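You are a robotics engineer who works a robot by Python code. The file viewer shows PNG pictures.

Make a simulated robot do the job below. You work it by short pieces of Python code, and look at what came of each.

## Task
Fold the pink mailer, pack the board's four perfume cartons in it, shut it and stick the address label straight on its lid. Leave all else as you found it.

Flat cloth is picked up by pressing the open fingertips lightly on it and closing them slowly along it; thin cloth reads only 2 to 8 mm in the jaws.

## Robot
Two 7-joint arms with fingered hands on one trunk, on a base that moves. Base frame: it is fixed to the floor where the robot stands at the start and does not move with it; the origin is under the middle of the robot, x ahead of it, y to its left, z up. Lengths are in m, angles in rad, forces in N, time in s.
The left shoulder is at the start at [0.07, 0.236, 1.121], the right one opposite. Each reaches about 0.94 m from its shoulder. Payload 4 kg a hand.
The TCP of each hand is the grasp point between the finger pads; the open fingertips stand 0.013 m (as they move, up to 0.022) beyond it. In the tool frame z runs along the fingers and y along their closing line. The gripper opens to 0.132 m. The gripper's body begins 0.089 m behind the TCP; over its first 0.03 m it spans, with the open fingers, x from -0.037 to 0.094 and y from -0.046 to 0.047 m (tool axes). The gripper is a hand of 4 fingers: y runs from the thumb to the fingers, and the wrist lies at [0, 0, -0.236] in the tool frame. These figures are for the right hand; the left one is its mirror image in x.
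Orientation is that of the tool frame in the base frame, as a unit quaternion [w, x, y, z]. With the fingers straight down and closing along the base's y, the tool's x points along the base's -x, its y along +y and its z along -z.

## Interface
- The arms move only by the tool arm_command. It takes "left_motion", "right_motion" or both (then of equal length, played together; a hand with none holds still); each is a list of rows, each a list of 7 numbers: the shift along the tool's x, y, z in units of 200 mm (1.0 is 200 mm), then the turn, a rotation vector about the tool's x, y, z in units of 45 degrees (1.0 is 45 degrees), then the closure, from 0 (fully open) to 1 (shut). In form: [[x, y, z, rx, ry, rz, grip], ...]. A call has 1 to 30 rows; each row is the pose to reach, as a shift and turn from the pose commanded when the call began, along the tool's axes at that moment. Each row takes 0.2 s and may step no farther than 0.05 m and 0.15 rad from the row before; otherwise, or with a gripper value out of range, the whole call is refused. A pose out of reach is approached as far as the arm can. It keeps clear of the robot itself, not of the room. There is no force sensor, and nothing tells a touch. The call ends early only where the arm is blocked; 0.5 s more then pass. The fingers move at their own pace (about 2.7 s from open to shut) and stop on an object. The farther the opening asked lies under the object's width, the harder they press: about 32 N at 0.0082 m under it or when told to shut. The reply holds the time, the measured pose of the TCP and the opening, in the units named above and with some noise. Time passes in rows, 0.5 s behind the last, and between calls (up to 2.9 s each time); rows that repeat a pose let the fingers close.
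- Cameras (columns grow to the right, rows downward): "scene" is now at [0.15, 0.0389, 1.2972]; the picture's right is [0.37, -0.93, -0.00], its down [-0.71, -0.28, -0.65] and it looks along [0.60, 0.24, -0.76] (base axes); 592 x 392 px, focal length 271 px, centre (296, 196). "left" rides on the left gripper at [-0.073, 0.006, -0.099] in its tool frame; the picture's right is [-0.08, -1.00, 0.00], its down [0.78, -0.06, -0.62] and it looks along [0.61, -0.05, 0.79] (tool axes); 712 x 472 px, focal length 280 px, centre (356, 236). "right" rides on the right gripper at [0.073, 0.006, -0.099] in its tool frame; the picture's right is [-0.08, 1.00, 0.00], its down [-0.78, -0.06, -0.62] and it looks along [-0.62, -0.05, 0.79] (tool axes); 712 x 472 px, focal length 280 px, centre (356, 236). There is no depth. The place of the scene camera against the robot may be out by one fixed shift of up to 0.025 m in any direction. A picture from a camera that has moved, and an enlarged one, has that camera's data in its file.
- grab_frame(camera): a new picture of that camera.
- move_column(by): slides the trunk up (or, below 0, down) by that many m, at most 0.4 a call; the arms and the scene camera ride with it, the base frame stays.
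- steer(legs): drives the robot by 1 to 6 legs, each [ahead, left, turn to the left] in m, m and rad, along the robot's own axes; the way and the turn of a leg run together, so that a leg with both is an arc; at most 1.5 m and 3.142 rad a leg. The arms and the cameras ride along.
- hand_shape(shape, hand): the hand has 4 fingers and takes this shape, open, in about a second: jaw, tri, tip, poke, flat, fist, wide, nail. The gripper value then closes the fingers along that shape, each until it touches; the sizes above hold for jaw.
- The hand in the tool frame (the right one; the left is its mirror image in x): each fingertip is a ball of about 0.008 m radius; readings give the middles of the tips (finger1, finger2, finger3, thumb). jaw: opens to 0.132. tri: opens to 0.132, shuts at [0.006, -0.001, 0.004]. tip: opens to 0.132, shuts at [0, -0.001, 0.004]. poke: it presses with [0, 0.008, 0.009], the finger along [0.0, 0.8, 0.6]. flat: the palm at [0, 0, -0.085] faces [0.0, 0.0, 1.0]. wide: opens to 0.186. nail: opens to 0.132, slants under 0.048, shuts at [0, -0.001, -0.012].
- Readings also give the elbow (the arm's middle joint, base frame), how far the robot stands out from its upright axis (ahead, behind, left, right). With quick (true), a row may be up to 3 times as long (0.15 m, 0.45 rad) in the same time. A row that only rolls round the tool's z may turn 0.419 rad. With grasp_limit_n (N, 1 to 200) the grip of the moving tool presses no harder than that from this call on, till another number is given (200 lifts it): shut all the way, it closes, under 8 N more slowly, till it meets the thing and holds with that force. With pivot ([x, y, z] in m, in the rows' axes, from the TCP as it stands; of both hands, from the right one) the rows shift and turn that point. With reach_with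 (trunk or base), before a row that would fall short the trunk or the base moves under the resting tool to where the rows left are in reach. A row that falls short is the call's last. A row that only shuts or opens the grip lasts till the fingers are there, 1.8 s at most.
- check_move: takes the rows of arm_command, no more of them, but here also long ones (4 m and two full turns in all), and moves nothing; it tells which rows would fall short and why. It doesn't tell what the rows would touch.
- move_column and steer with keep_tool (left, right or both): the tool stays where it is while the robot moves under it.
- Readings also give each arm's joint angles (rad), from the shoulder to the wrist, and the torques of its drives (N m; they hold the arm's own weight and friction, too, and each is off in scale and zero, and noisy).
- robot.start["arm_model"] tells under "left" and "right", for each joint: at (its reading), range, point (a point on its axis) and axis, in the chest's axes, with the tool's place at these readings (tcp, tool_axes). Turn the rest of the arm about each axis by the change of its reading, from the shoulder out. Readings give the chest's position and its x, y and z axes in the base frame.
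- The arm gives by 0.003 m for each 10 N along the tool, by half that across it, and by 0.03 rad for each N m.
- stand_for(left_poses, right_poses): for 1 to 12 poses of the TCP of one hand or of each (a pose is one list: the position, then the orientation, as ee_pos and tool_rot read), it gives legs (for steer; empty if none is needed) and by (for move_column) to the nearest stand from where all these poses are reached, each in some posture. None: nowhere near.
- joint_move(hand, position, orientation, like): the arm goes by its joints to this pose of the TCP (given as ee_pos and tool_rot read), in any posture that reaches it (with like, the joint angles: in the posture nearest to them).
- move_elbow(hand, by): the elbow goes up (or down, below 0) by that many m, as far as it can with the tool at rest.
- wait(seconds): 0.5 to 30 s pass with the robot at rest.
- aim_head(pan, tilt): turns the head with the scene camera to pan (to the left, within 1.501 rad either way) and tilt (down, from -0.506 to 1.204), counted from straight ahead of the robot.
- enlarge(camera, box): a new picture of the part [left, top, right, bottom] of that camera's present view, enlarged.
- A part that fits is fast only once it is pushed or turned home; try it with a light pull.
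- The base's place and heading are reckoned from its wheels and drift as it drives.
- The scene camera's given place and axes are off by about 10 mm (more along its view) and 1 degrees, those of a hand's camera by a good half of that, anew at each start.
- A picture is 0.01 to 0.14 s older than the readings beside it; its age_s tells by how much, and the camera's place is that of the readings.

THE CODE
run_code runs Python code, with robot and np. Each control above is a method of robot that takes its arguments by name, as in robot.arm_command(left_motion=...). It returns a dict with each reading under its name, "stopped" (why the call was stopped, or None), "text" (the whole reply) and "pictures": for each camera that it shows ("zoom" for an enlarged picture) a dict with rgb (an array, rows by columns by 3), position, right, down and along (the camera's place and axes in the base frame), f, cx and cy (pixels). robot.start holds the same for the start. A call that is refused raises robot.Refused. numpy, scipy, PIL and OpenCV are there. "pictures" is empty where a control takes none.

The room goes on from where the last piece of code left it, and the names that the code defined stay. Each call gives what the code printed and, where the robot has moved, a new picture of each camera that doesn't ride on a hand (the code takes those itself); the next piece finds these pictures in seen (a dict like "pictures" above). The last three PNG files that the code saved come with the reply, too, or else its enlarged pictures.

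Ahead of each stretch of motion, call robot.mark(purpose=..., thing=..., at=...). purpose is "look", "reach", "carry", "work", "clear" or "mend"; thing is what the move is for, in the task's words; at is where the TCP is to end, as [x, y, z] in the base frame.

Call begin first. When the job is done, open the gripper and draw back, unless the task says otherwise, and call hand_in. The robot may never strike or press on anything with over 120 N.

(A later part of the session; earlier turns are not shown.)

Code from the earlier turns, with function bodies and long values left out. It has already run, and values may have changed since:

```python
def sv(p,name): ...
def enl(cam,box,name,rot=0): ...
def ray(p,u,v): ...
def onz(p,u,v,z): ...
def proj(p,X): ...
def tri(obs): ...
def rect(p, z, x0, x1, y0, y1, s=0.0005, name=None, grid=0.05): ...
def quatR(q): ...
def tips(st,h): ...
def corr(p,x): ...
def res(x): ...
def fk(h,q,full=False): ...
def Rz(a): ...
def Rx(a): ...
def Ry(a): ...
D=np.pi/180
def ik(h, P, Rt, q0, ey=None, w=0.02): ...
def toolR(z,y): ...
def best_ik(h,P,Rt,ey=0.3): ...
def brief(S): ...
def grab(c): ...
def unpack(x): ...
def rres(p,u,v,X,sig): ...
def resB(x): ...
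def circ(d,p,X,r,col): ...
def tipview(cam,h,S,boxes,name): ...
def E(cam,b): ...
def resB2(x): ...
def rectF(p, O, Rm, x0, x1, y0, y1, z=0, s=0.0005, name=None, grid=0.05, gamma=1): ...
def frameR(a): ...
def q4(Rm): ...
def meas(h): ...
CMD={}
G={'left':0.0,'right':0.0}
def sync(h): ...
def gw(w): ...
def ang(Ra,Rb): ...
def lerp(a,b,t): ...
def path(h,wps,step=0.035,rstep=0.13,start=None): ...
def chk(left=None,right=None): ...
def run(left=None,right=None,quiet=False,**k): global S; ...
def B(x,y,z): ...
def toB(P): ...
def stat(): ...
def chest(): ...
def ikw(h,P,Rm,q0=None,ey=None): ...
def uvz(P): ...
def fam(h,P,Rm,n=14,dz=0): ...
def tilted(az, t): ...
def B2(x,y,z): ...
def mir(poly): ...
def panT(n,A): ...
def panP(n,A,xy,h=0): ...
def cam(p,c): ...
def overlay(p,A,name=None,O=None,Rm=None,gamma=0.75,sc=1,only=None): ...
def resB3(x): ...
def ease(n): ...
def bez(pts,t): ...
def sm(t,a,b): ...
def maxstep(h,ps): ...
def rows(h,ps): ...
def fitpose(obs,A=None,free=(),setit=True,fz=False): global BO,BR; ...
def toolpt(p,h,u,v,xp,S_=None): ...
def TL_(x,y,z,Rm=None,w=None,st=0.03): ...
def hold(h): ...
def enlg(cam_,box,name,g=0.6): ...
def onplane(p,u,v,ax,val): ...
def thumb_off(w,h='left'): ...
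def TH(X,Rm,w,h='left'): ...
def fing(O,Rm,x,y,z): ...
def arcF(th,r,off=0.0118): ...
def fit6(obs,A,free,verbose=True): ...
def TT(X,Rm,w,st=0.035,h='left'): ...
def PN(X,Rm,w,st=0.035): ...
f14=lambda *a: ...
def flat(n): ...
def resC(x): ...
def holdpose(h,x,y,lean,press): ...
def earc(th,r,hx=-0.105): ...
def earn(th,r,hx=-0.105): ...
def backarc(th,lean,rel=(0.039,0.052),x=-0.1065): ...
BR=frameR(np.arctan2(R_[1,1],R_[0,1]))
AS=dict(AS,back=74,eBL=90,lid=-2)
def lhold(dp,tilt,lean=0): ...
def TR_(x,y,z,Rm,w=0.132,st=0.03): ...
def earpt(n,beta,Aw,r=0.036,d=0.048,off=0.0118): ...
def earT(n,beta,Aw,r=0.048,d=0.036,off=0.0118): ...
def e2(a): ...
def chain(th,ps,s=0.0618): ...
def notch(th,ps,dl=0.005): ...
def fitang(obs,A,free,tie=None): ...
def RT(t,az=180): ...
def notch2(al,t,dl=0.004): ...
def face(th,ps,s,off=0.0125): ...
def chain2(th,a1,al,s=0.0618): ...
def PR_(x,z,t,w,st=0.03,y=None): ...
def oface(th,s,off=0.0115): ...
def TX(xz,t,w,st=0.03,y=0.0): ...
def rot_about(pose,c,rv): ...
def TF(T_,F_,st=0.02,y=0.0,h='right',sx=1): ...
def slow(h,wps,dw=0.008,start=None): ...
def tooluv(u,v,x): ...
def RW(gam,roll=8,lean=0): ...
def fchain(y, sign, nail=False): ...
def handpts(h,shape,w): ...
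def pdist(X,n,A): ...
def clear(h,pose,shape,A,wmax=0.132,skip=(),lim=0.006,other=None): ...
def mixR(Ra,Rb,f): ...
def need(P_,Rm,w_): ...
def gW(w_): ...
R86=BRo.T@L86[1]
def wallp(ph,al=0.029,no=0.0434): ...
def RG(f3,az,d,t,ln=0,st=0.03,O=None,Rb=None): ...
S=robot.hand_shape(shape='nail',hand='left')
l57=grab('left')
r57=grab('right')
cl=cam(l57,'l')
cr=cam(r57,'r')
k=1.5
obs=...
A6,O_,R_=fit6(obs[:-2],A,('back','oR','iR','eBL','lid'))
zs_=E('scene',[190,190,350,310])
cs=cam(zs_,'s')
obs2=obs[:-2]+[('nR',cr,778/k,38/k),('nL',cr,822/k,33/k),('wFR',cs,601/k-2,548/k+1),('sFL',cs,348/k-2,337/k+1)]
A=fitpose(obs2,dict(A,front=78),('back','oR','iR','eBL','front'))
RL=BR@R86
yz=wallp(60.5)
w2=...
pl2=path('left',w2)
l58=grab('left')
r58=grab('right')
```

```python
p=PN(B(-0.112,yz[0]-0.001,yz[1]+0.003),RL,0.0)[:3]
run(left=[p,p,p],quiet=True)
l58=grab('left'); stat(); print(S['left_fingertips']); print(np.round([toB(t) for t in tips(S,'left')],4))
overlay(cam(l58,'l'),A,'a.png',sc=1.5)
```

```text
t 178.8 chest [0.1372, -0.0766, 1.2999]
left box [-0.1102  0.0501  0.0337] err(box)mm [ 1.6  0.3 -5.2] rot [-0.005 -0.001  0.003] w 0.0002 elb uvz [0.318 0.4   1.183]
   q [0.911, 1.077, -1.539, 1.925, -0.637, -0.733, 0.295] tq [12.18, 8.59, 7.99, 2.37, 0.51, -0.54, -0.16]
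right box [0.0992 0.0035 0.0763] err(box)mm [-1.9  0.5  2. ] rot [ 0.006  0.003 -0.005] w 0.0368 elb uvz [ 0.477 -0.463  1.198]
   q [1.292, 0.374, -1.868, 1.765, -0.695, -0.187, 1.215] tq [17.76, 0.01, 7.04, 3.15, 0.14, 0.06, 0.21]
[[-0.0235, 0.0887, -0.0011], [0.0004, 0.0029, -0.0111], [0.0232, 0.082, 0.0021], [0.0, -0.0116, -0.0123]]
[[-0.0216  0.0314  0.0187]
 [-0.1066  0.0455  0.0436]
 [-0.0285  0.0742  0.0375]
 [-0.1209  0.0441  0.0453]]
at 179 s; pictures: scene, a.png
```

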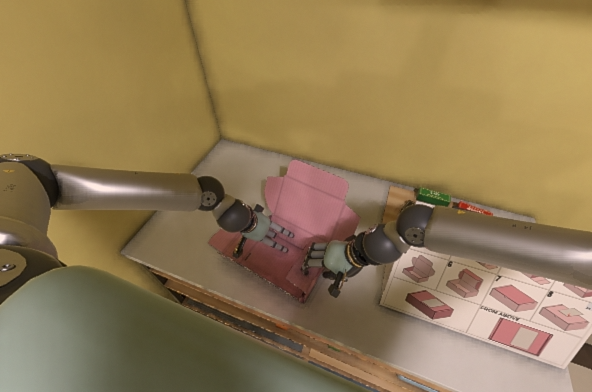

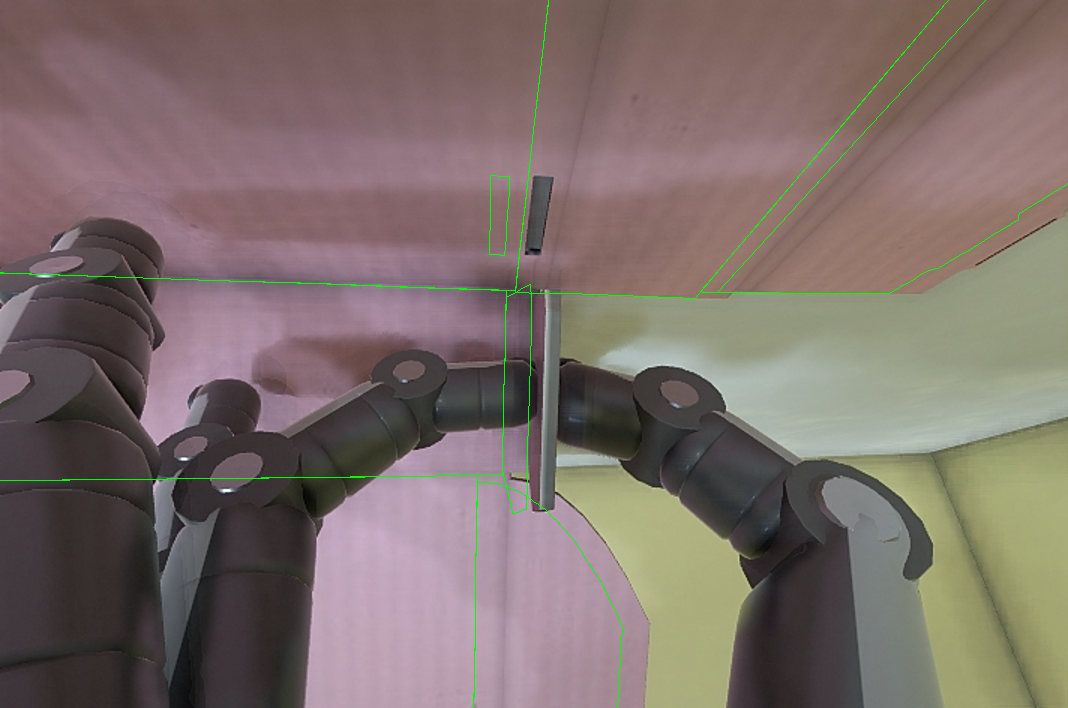

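```python
BO=B(-0.0085,0,0)
ftl=np.array(S['left_fingertips']); offp2=(ftl[1]+ftl[3])/2; f1o=ftl[0]
pin0=toB(CMD['left'][0]+CMD['left'][1]@offp2); print(pin0)
piv=B(0.08,0,0); dyaw=10.5; sh=BR@np.array([0.006,0,0])
def boxat(f):
    Rb=Rz(dyaw*f*D)@BR; return piv+sh*f-Rb@np.array([0.08,0,0]),Rb
for tl in np.arange(-6,3,0.25):
    if (Ry(tl*D)@R86@(f1o-offp2))[2]+0.0275<0.0035: break
print('tilt',tl)
pl_=[]
for f in ease(6):
    O,Rb=boxat(f); ph=60.5+(88-60.5)*f; yz=wallp(ph,0.027,0.0427)
    Rm=Rb@Ry(tl*f*D)@R86; pz=yz[1]+0.004*(1-f)-0.001*f
    pl_.append((O+Rb@np.array([pin0[0]*(1-f)-0.1065*f,yz[0]-0.001*f,pz])-Rm@offp2,Rm,1.0))
print(maxstep('left',pl_))
robot.mark(purpose='work',thing='back wall of the pink mailer',at=list(map(float,pl_[-1][0])))
run(left=pl_,quiet=True)
BO,BR=boxat(1)
l59=grab('left'); r59=grab('right'); stat(); print(np.round([toB(t) for t in tips(S,'left')],4)); print(np.round([toB(t) for t in tips(S,'right')],4))
A.update(back=88,eBL=89,eBR=91,eFR=91)
overlay(cam(l59,'l'),A,'a.png',sc=1.5); overlay(cam(r59,'r'),A,'b.png',sc=1.5)
zs_=E('scene',[190,190,350,310]); overlay(cam(zs_,'s'),A,'c.png',sc=1.5)
```

```text
[-0.1069  0.0444  0.0496]
tilt -1.0
(np.float64(0.013847791714052577), np.float64(0.0443176428551253))
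t 180.5 chest [0.1366, -0.0768, 1.2993]
left box [-0.1004  0.0361  0.0183] err(box)mm [2.3 4.8 1.5] rot [ 0.007 -0.012  0.007] w 0.0002 elb uvz [0.3   0.407 1.177]
   q [0.806, 1.114, -1.553, 2.016, -0.546, -0.883, 0.438] tq [3.04, 7.79, 0.66, 2.31, -1.62, 0.77, -0.33]
right box [ 0.1032 -0.0025  0.0735] err(box)mm [-0.6 -1.1 -0.8] rot [ 0.006 -0.    -0.005] w 0.0368 elb uvz [ 0.482 -0.459  1.199]
   q [1.29, 0.372, -1.869, 1.759, -0.696, -0.183, 1.215] tq [18.59, -0.8, 8.4, 3.47, 0.69, 0.18, 0.21]
[[-0.0126  0.0191  0.0054]
 [-0.097   0.0314  0.0282]
 [-0.0234  0.0613  0.0237]
 [-0.1117  0.0292  0.0315]]
[[ 0.0781 -0.0258  0.0826]
 [ 0.0765 -0.0027  0.0825]
 [ 0.0786  0.0203  0.0819]
 [ 0.1249 -0.0018  0.056 ]]
at 181 s; pictures: scene, a.png, b.png, c.png
```

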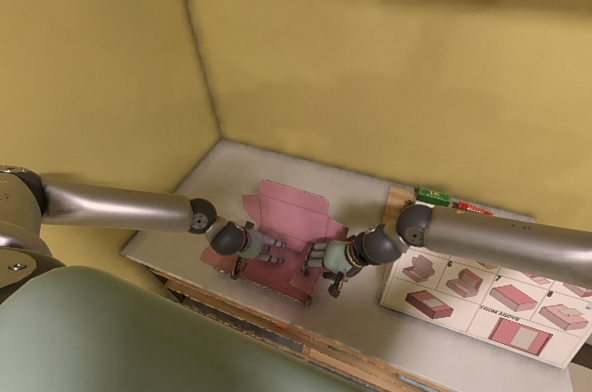

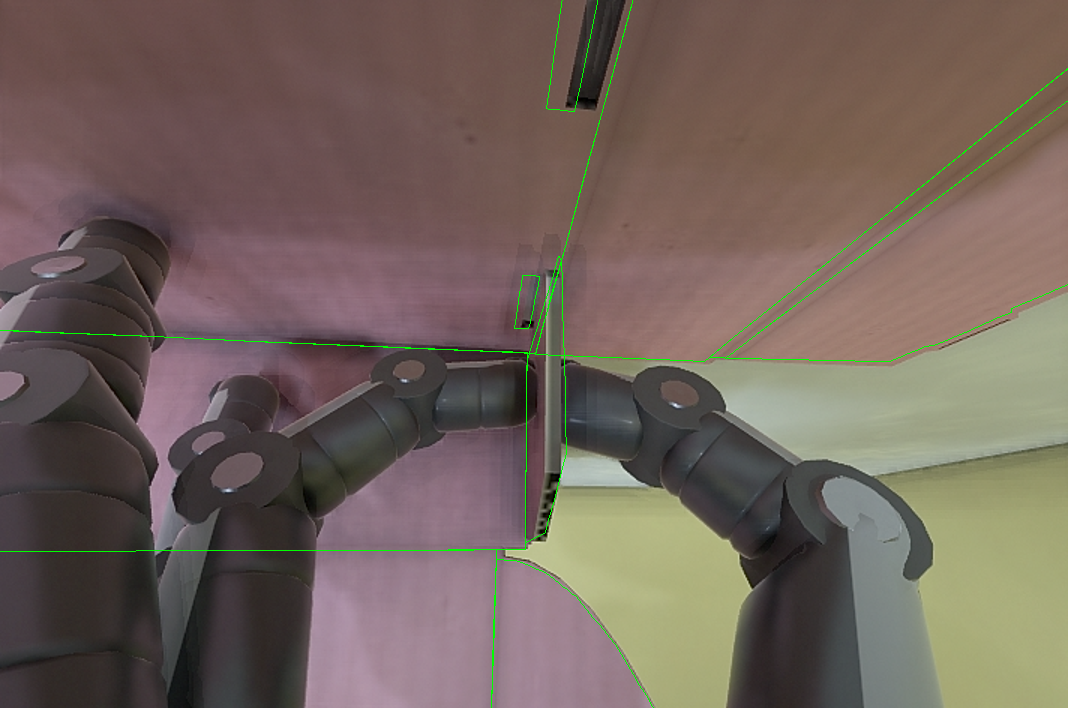

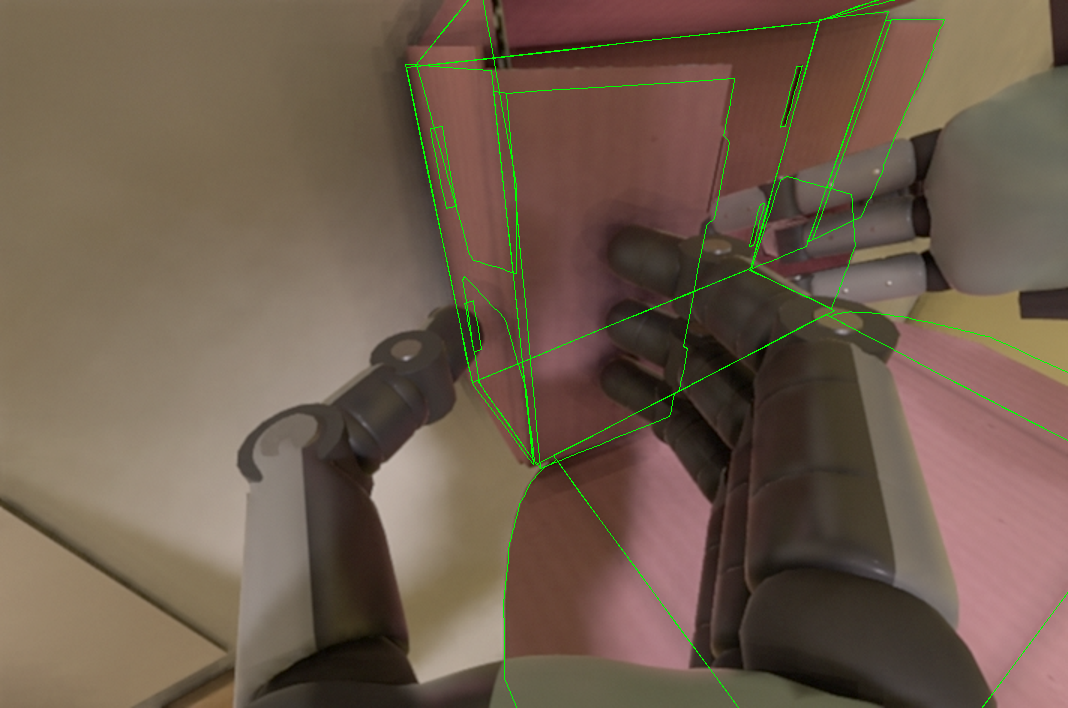

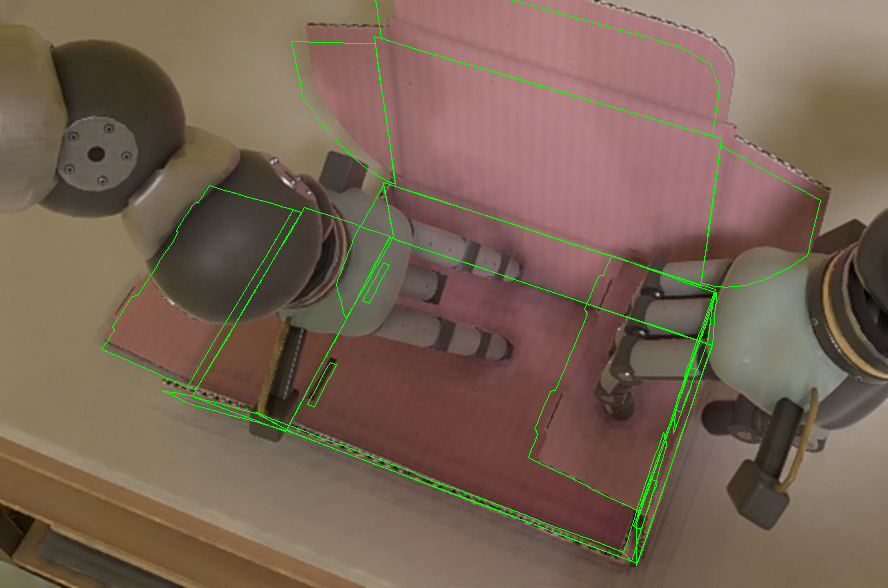

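```python
cl=cam(l59,'l'); cr=cam(r59,'r'); cs=cam(zs_,'s'); k=1.5
obs=[('sBL',cl,529/k,303/k),('iBL',cl,891/k,364/k),('eBL1',cl,553/k,473/k),('hL',cl,499/k,556/k),('iFR',cr,731/k,65/k),('cFR',cr,411/k,47/k),(('oR',(0.170,-0.0697)),cr,482/k,46/k),(('back',(0.1048,0.130)),cr,522/k,465/k),('sFL',cr,791/k,97/k),('iFL',cr,943/k,21/k),('sFL',cs,322/k-2,383/k+1),('wFR',cs,622/k-2,556/k+1),('iFR',cs,531/k-2,457/k+1)]
A=fitpose(obs,A,('back','oR','iR','front'))
overlay(cr,A,'b.png',sc=1.5); overlay(cs,A,'c.png',sc=1.5)
za=enlg('right',[290,260,420,346],'a.png',0.5)
print(np.round([toB(t) for t in tips(S,'right')],4)); print(panP('iR',A,[(0.176,0),(0.2377,0)]))
```

```text
pose uvz [0.52  0.064 0.753] yaw rel table -0.6 shift(box) [ 0.3 -2.4  0. ] {'back': 84.9, 'oR': 89.9, 'iR': 80.7, 'front': 75.7} res mm [1.4 1.9 1.7 2.1 1.  1.  0.9 4.5 0.8 0.7 1.3 0.7 2.3]
[[ 0.0781 -0.0222  0.0826]
 [ 0.0762  0.0008  0.0825]
 [ 0.078   0.0238  0.0819]
 [ 0.1246  0.0024  0.056 ]]
[[0.1078 0.     0.0682]
 [0.0469 0.     0.0783]]
at 181 s; pictures: b.png, c.png, a.png
```

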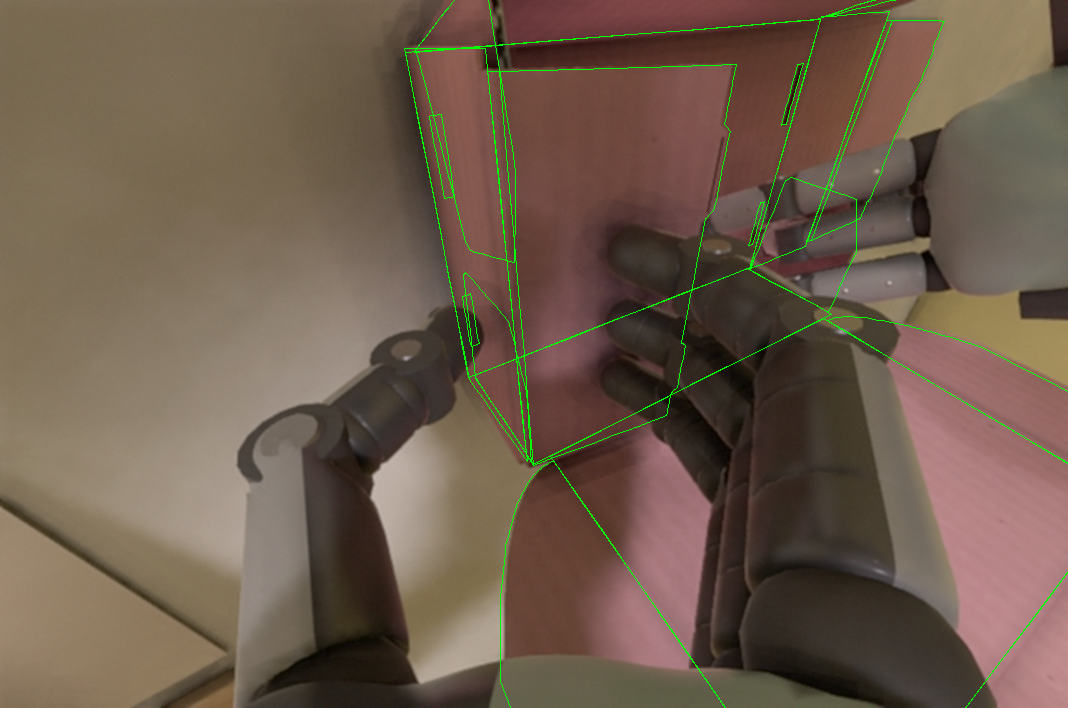

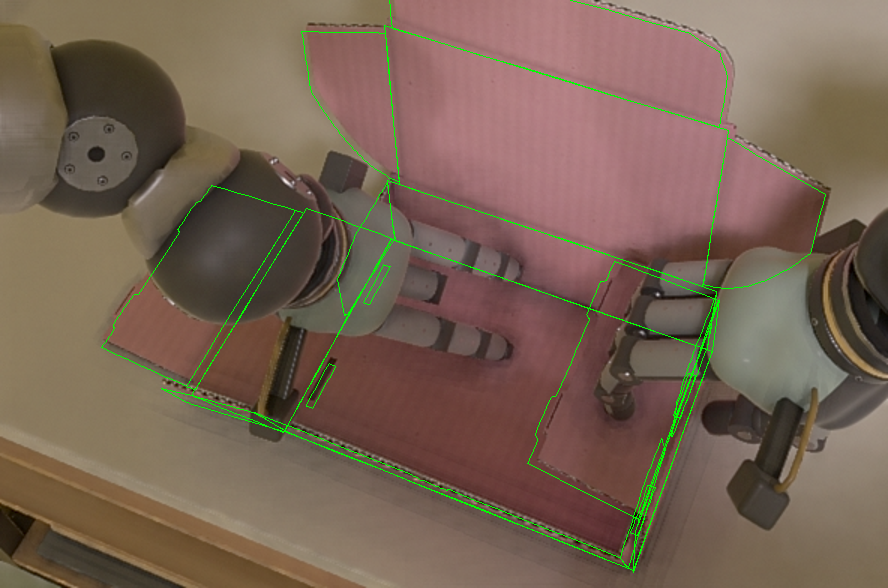

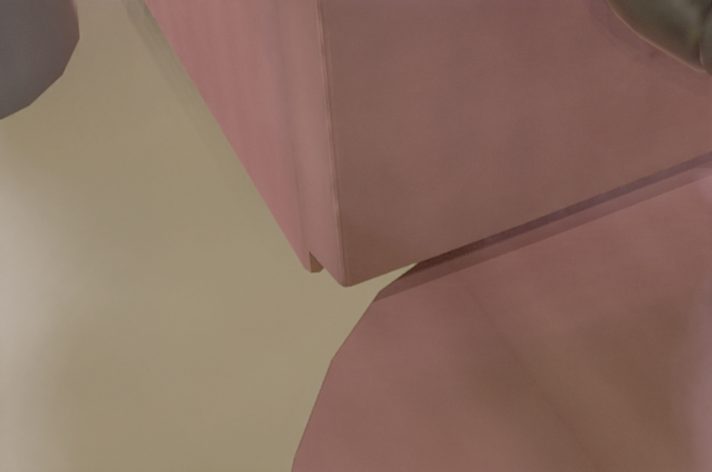

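```python
AS.update(back=86,front=75.5,eBL=90)
w=[TF((0.124,0.052),(0.0755,0.0745),0.008),TF((0.1235,0.048),(0.0745,0.067),0.008),TF((0.123,0.045),(0.075,0.060),0.008)]
p1=slow('right',w); print(len(p1),[round((1-x[2])*0.132,3) for x in w])
robot.mark(purpose='work',thing='right inner wall of the pink mailer',at=list(map(float,w[-1][0])))
run(right=p1,quiet=True)
r60=grab('right'); stat(); print(np.round([toB(t) for t in tips(S,'right')],4))
A.update(iR=110,sR=5)
overlay(cam(r60,'r'),A,'b.png',sc=1.5)
zs_=E('scene',[250,230,350,320]); overlay(cam(zs_,'s'),A,'c.png',sc=1.5)
```

```text
4 [0.035, 0.034, 0.032]
t 181.9 chest [0.1351, -0.0768, 1.3]
left box [-0.101   0.0357  0.0175] err(box)mm [2.5 3.5 0.7] rot [ 0.005 -0.013  0.007] w 0.0002 elb uvz [0.3   0.406 1.174]
   q [0.806, 1.112, -1.553, 2.012, -0.546, -0.878, 0.44] tq [3.96, 8.7, 0.55, 2.19, -1.8, 0.5, -0.5]
right box [ 0.0967 -0.0004  0.0643] err(box)mm [-2.3 -0.4  7.6] rot [ 0.003  0.018 -0.001] w 0.0326 elb uvz [ 0.499 -0.397  1.214]
   q [1.346, 0.183, -1.888, 1.663, -0.904, -0.215, 1.401] tq [13.93, -0.24, 1.6, 0.74, -1.86, -0.44, 0.17]
[[ 0.0713 -0.0241  0.0669]
 [ 0.0717  0.0002  0.0671]
 [ 0.0713  0.0224  0.0675]
 [ 0.1197 -0.0007  0.0521]]
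at 182 s; pictures: scene, b.png, c.png
```

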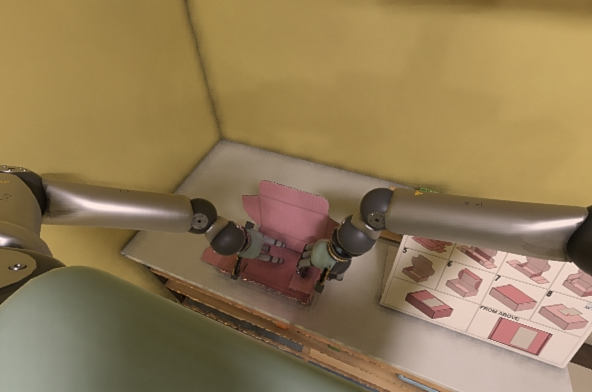

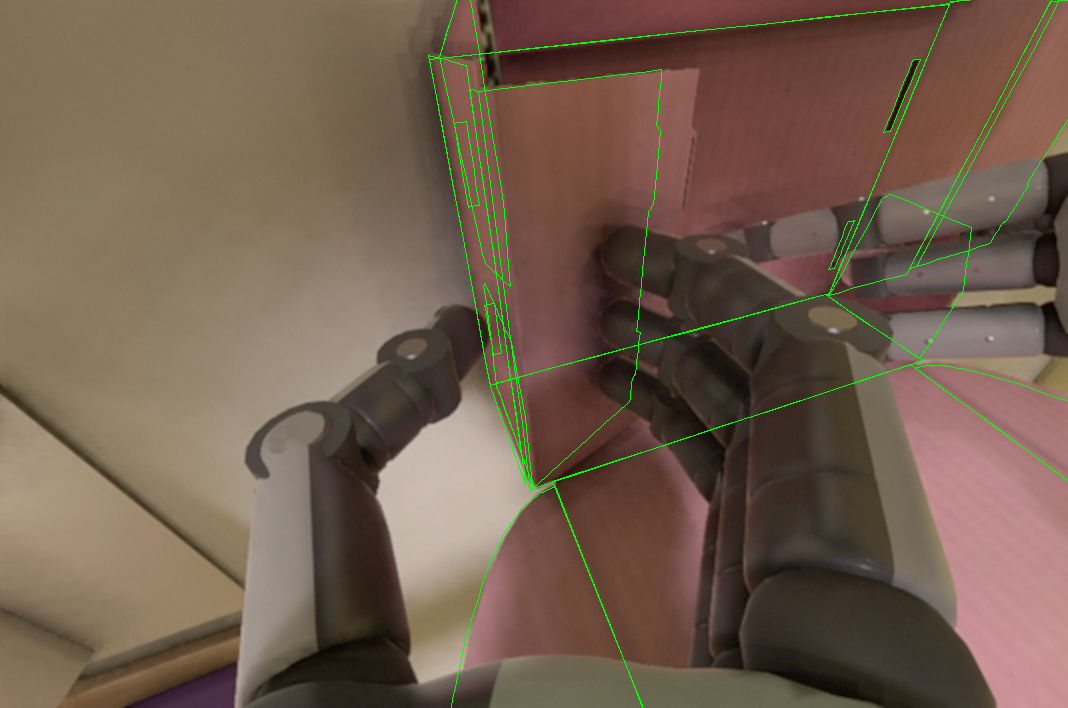

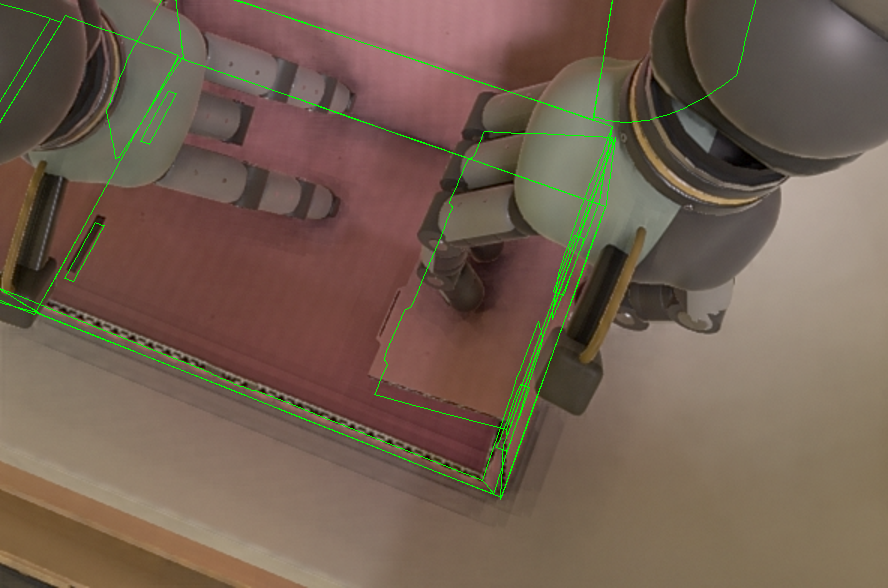

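```python
from scipy.optimize import brentq
def RG2(f3,az,d,zt,ln=0):
    w_=d-0.0185
    def tz(t):
        p=RG(f3,az,d,t,ln); return toB(p[0]+p[1]@thumb_off(w_,'right'))[2]-zt
    t=brentq(tz,-40,60); return RG(f3,az,d,t,ln)[:3]
A.update(oR=92,sR=3,iR=96,front=77,back=86)
F3=np.array([0.0735,0.0225,0.0705])
pg=[]
for f in np.r_[0,np.arange(1,13)/12]:
    pg.append(RG2(F3,180-72*f,0.051+(0.135-0.051)*min(1,f/0.75),0.054-0.006*f,10*f))
oth=('left',(*meas('left'),1.0),'nail',0.132)
for p in pg: print(np.round(toB(p[0]+p[1]@thumb_off((1-p[2])*0.132,'right')),3),round((1-p[2])*0.132,3),clear('right',p,'jaw',A,other=oth))
print(maxstep('right',pg)); t=chk(right=pg)
```

```text
[ 0.122 -0.001  0.054] 0.033 [('oR', 'th2', 2), ('sR', 'th2', 5), ('iR', 'f2_2', -3)]
[ 0.129 -0.006  0.053] 0.042 [('iR', 'f3_2', -3)]
[ 0.135 -0.014  0.053] 0.051 [('iR', 'f3_2', -2)]
[ 0.139 -0.023  0.052] 0.06 [('iR', 'f3_2', -2)]
[ 0.143 -0.034  0.052] 0.07 [('iR', 'f3_2', -2)]
[ 0.145 -0.046  0.051] 0.079 [('iR', 'f3_2', -2)]
[ 0.144 -0.059  0.051] 0.089 [('iR', 'f3_2', -2)]
[ 0.142 -0.072  0.05 ] 0.098 [('iR', 'f3_2', -2)]
[ 0.138 -0.086  0.05 ] 0.107 [('iR', 'f3_2', -2)]
[ 0.132 -0.1    0.049] 0.117 [('iR', 'f3_2', -2)]
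[ 0.118 -0.105  0.049] 0.117 [('iR', 'f3_2', -2)]
[ 0.104 -0.109  0.048] 0.117 [('iR', 'f3_2', -2)]
[ 0.089 -0.112  0.048] 0.117 [('iR', 'f3_2', -2)]
(np.float64(0.01027660851794596), np.float64(0.11442697359464941))
every row is in reach
right fingertips at the last pose, as now bent (base frame): [[0.442, 0.21, 0.823], [0.456, 0.193, 0.819], [0.471, 0.176, 0.816], [0.417, 0.162, 0.81]]
at 182 s; pictures: scene
```

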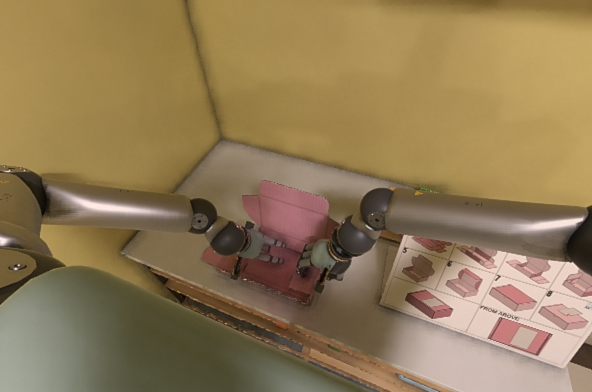

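```python
pg=[]
for f in np.r_[0,np.arange(1,13)/12]:
    pg.append(RG2(F3,180-72*f,0.051+(0.126-0.051)*min(1,f/0.8),0.054-0.006*f,10*f))
robot.mark(purpose='reach',thing='front wall of the pink mailer',at=list(map(float,pg[-1][0])))
run(right=pg,quiet=True)
r61=grab('right'); stat(); print(np.round([toB(t) for t in tips(S,'right')],4))
overlay(cam(r61,'r'),A,'b.png',sc=1.5)
zs_=E('scene',[240,220,350,320]); overlay(cam(zs_,'s'),A,'c.png',sc=1.5)
```

```text
t 185.0 chest [0.1356, -0.077, 1.2984]
left box [-0.1026  0.0334  0.0183] err(box)mm [0.8 1.1 1.5] rot [-0.001 -0.017  0.001] w 0.0002 elb uvz [0.296 0.408 1.178]
   q [0.808, 1.117, -1.553, 2.016, -0.552, -0.869, 0.436] tq [4.76, 7.85, 1.53, 2.07, -1.23, 0.42, -0.33]
right box [ 0.0704 -0.0448  0.0655] err(box)mm [ 0.6 -1.5 -0.3] rot [ 0.006  0.001 -0.   ] w 0.1083 elb uvz [ 0.484 -0.352  1.16 ]
   q [1.176, 0.059, -1.738, 1.737, -1.203, -0.6, 2.838] tq [16.46, -2.17, 8.29, 3.91, 0.22, -0.01, 0.21]
[[ 0.0308  0.0064  0.0774]
 [ 0.0533  0.013   0.0729]
 [ 0.0731  0.0246  0.0696]
 [ 0.0884 -0.108   0.0467]]
at 185 s; pictures: scene, b.png, c.png
```

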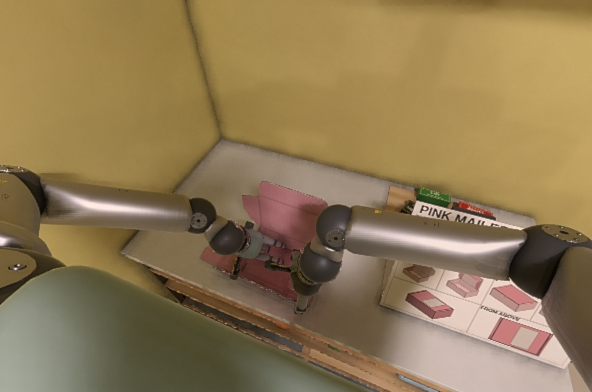

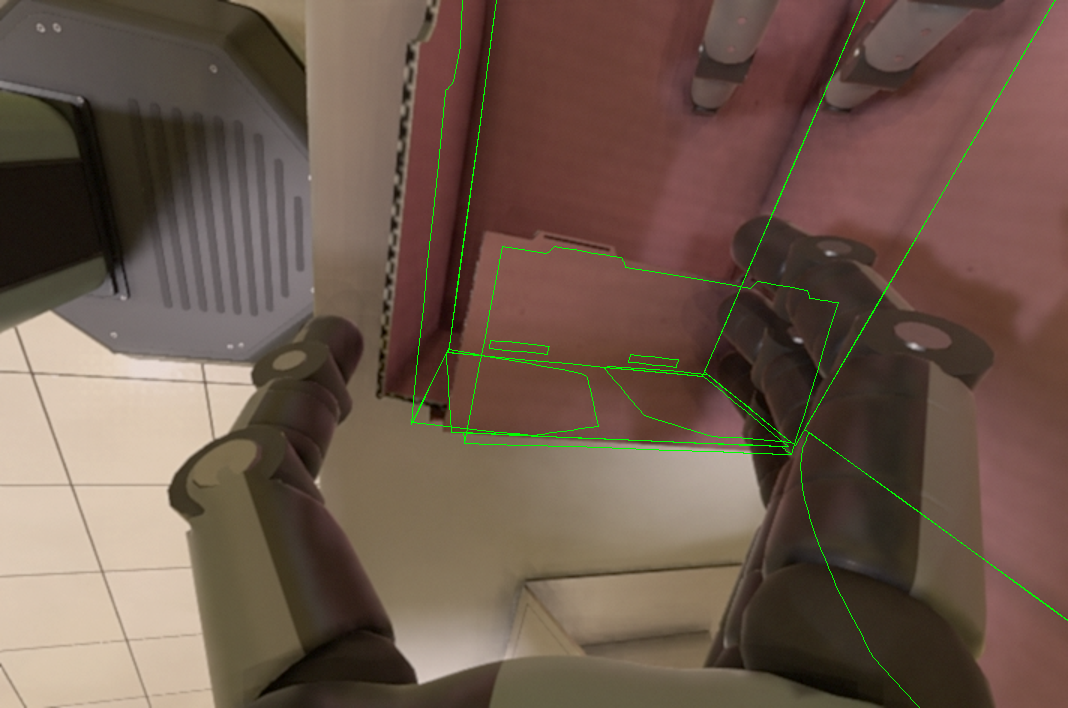

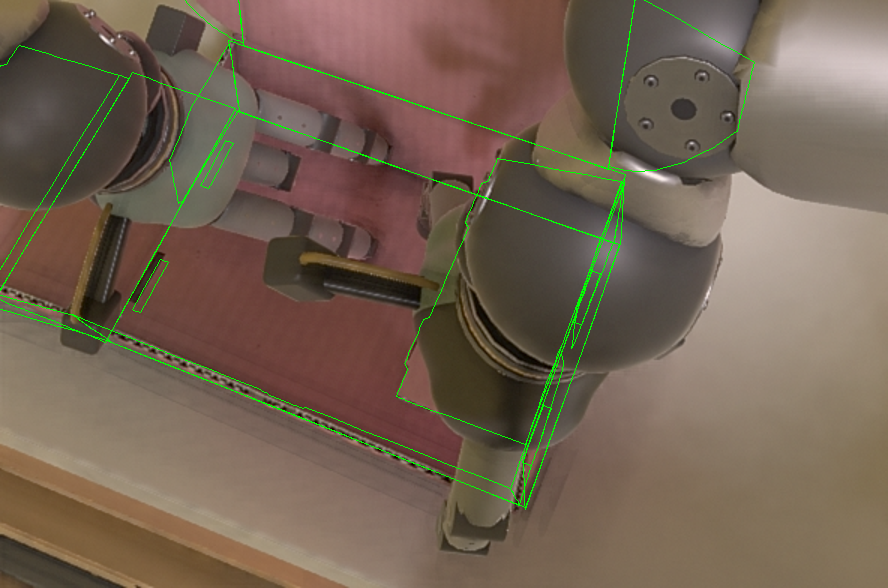

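```python
cr=cam(r61,'r'); l61=grab('left'); cl=cam(l61,'l'); cs=cam(zs_,'s')
za=enlg('right',[230,200,350,300],'a.png',0.5)
obs=[('iFR',cr,485/k,231/k),('wFR',cr,382/k,395/k),(('iR',(0.176,-0.0657)),cr,447/k,427/k),(('iR',(0.176,0.0657)),cr,789/k,446/k),('nR',cr,413/k,43/k),('sBL',cl,529/k,303/k),('iBL',cl,891/k,364/k),('sFL',cs,148/k-2,281/k+1)]
A=fitpose(obs,A,('oR','iR','front'))
overlay(cr,A,'b.png',sc=1.5); overlay(cl,A,'c.png',sc=1.5)
print(np.round([toB(t) for t in tips(S,'right')],4)); print(panP('iR',A,[(0.176,0),(0.2377,0)]))
```

```text
pose uvz [0.518 0.067 0.753] yaw rel table -2.1 shift(box) [-3.8 -2.4 -0. ] {'oR': 93.2, 'iR': 111.9, 'front': 72.0} res mm [0.2 2.9 1.6 1.5 1.4 3.  1.7 1.4]
[[ 0.0344  0.0097  0.0774]
 [ 0.0566  0.017   0.0729]
 [ 0.0762  0.0291  0.0697]
 [ 0.095  -0.1031  0.0467]]
[[0.1036 0.     0.068 ]
 [0.0492 0.     0.039 ]]
at 185 s; pictures: a.png, b.png, c.png
```

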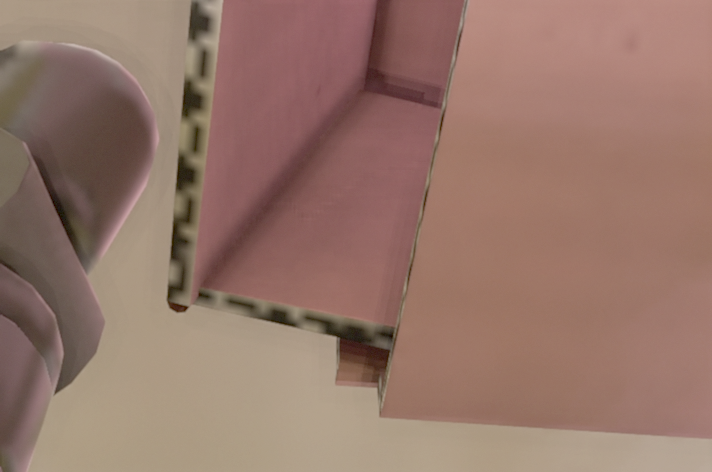

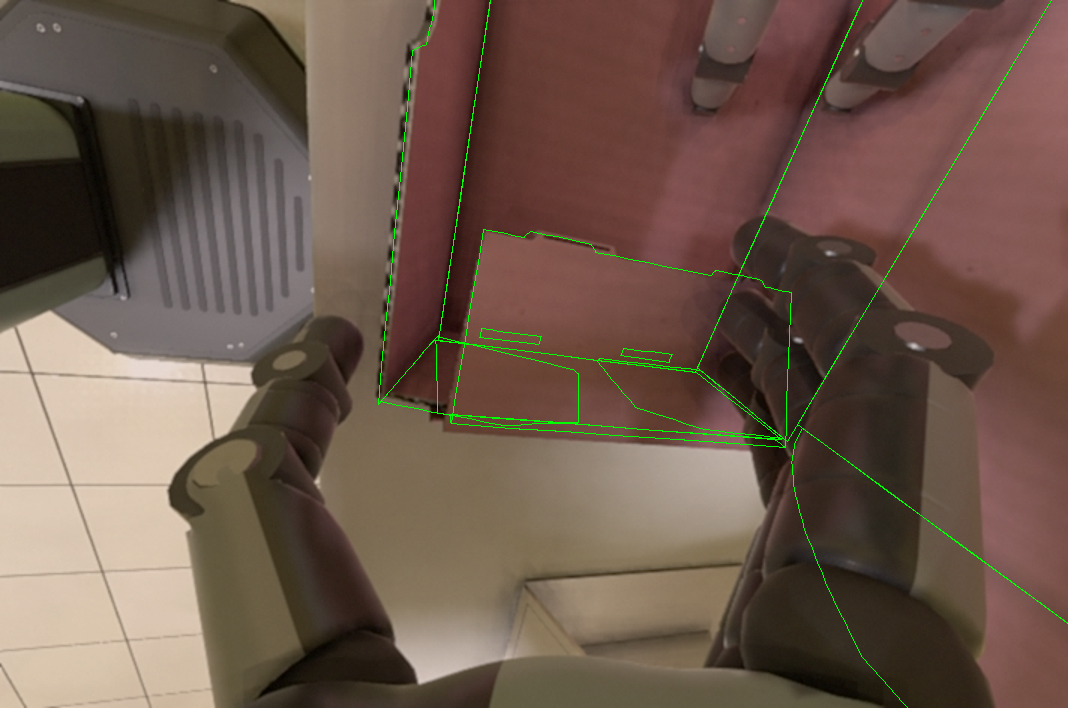

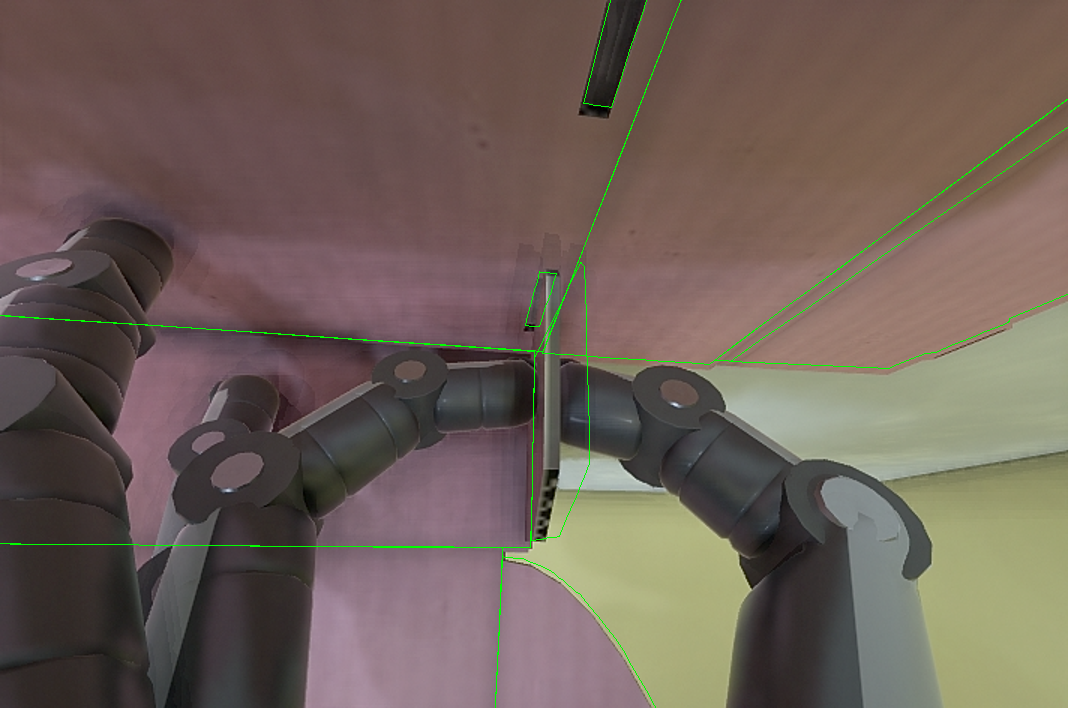

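```python
Pc,Rc=CMD['right']; w_=(1-G['right'])*0.132
F3=toB(Pc+Rc@np.array([-0.023,w_/2+0.008,0.005])); print(F3)
pg=[RG2(F3,109.5,d_,0.048,10) for d_ in (0.119,0.112,0.107,0.103)]
robot.mark(purpose='work',thing='front wall of the pink mailer',at=list(map(float,pg[-1][0])))
run(right=pg,quiet=True)
r62=grab('right'); stat(); print(np.round([toB(t) for t in tips(S,'right')],4))
A.update(front=89,iR=97)
overlay(cam(r62,'r'),A,'b.png',sc=1.5)
za=enlg('right',[230,200,350,300],'a.png',0.5)
```

```text
[0.0766 0.027  0.0705]
t 186.6 chest [0.1358, -0.0772, 1.2984]
left box [-0.0996  0.033   0.0183] err(box)mm [1.  1.1 1.5] rot [-0.    -0.019  0.001] w 0.0002 elb uvz [0.296 0.408 1.178]
   q [0.808, 1.117, -1.552, 2.016, -0.552, -0.867, 0.438] tq [5.1, 7.9, 1.73, 1.67, -1.12, 0.39, -0.34]
right box [ 0.0715 -0.0294  0.0655] err(box)mm [ 0.7 -1.4 -0.2] rot [ 0.006 -0.005  0.004] w 0.0893 elb uvz [ 0.484 -0.352  1.16 ]
   q [1.178, 0.059, -1.747, 1.731, -1.176, -0.646, 2.822] tq [16.87, -1.86, 7.88, 3.28, 0.37, -0.06, 0.24]
[[ 0.0354  0.0073  0.0767]
 [ 0.0563  0.0151  0.0739]
 [ 0.0763  0.0282  0.0715]
 [ 0.087  -0.0819  0.046 ]]
at 187 s; pictures: scene, b.png, a.png
```

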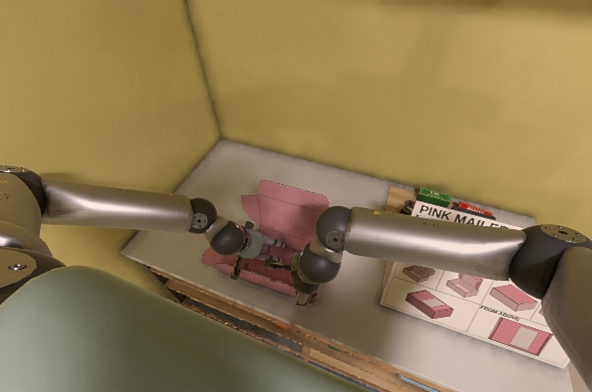

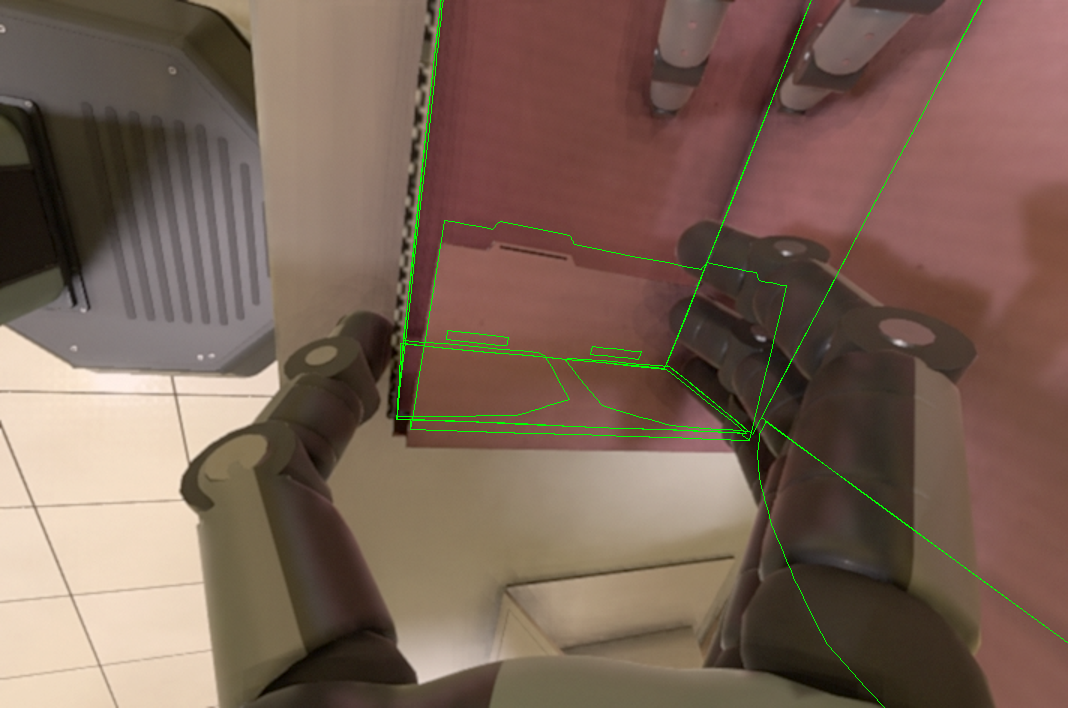

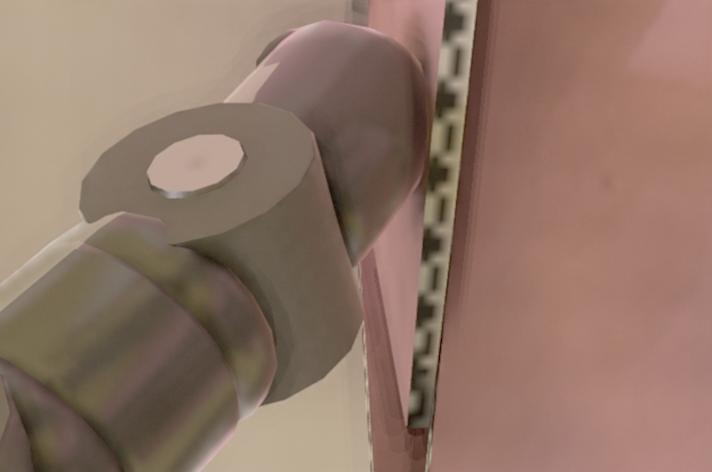

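```python
pg=[RG2((x,0.027,z),109.5,d_,0.047,10) for x,z,d_ in ((0.075,0.066,0.1017),(0.074,0.061,0.1006),(0.0755,0.054,0.0996),(0.0785,0.047,0.099))]
t=chk(right=pg)
robot.mark(purpose='work',thing='right inner wall of the pink mailer',at=list(map(float,pg[-1][0])))
run(right=pg,quiet=True)
r63=grab('right'); stat(); print(np.round([toB(t) for t in tips(S,'right')],4))
A.update(front=89,oR=90,sR=30,iR=108)
overlay(cam(r63,'r'),A,'b.png',sc=1.5)
za=enlg('right',[230,200,350,300],'a.png',0.5)
```

```text
every row is in reach
right fingertips at the last pose, as now bent (base frame): [[0.456, 0.218, 0.808], [0.471, 0.202, 0.803], [0.492, 0.189, 0.8], [0.424, 0.162, 0.802]]
t 188.6 chest [0.1349, -0.0752, 1.2994]
left box [-0.1002  0.0333  0.0182] err(box)mm [0.3 1.3 1.4] rot [ 0.001 -0.016  0.014] w 0.0002 elb uvz [0.297 0.408 1.174]
   q [0.806, 1.112, -1.55, 2.014, -0.555, -0.878, 0.45] tq [4.86, 8.04, 1.46, 2.31, -1.63, 0.34, -0.62]
right box [ 0.0692 -0.029   0.057 ] err(box)mm [-4.8 -2.9  3.6] rot [0.015 0.004 0.004] w 0.0807 elb uvz [ 0.484 -0.338  1.16 ]
   q [1.176, 0.021, -1.688, 1.548, -1.241, -0.389, 2.707] tq [16.56, 1.25, 4.5, 0.84, -1.25, -0.45, 0.52]
[[ 0.0315  0.0081  0.0586]
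 [ 0.0526  0.0162  0.0538]
 [ 0.0718  0.0289  0.0518]
 [ 0.0852 -0.0756  0.0511]]
at 189 s; pictures: scene, b.png, a.png
```

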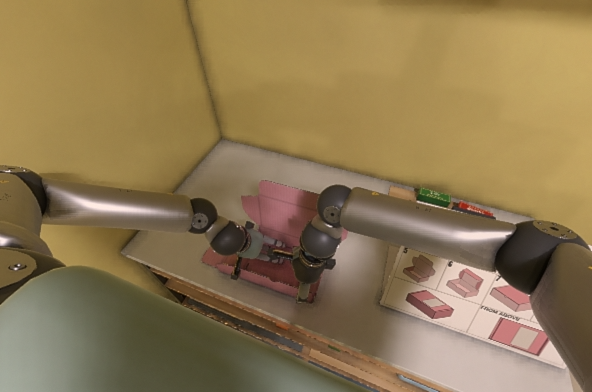

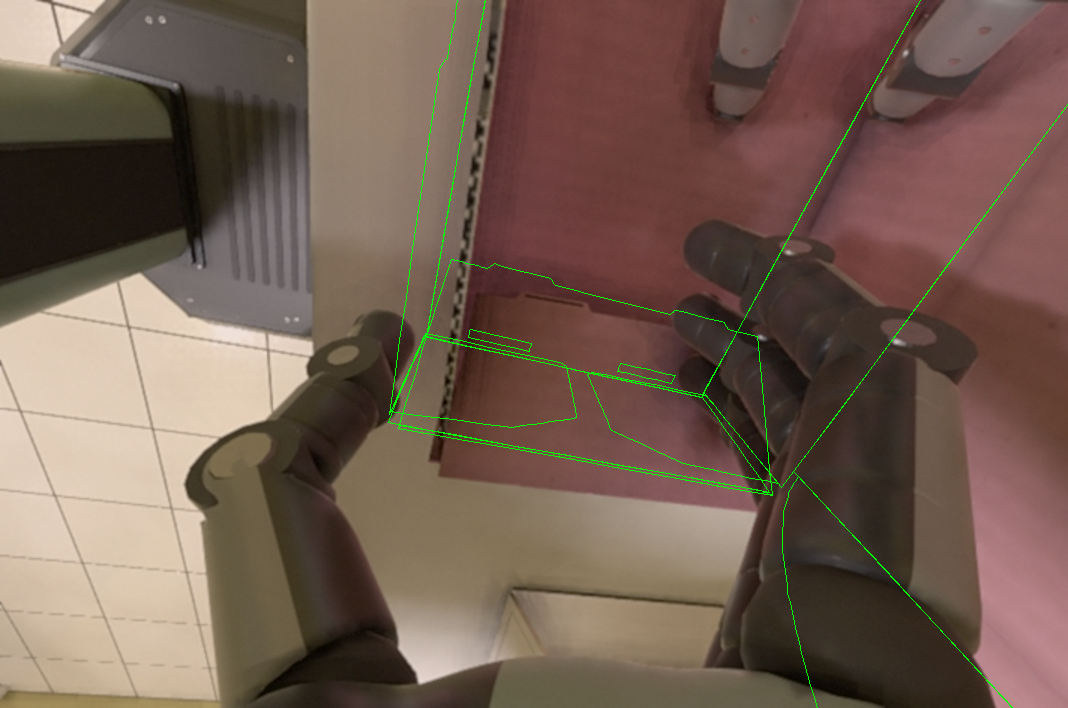

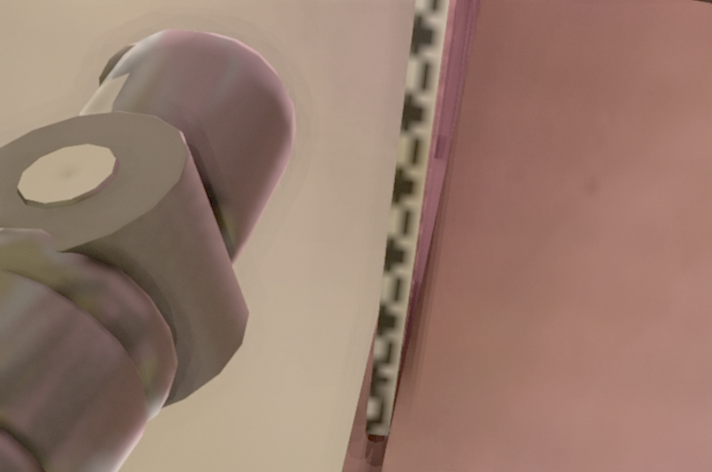

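```python
cr=cam(r63,'r'); l63=grab('left'); cl=cam(l63,'l'); zs_=E('scene',[190,190,350,320]); cs=cam(zs_,'s')
overlay(cl,A,'a.png',sc=1.5); overlay(cs,A,'c.png',sc=1.5); zb=enlg('right',[260,170,560,370],'b.png',0.5)
```

```text
at 189 s; pictures: a.png, c.png, b.png
```

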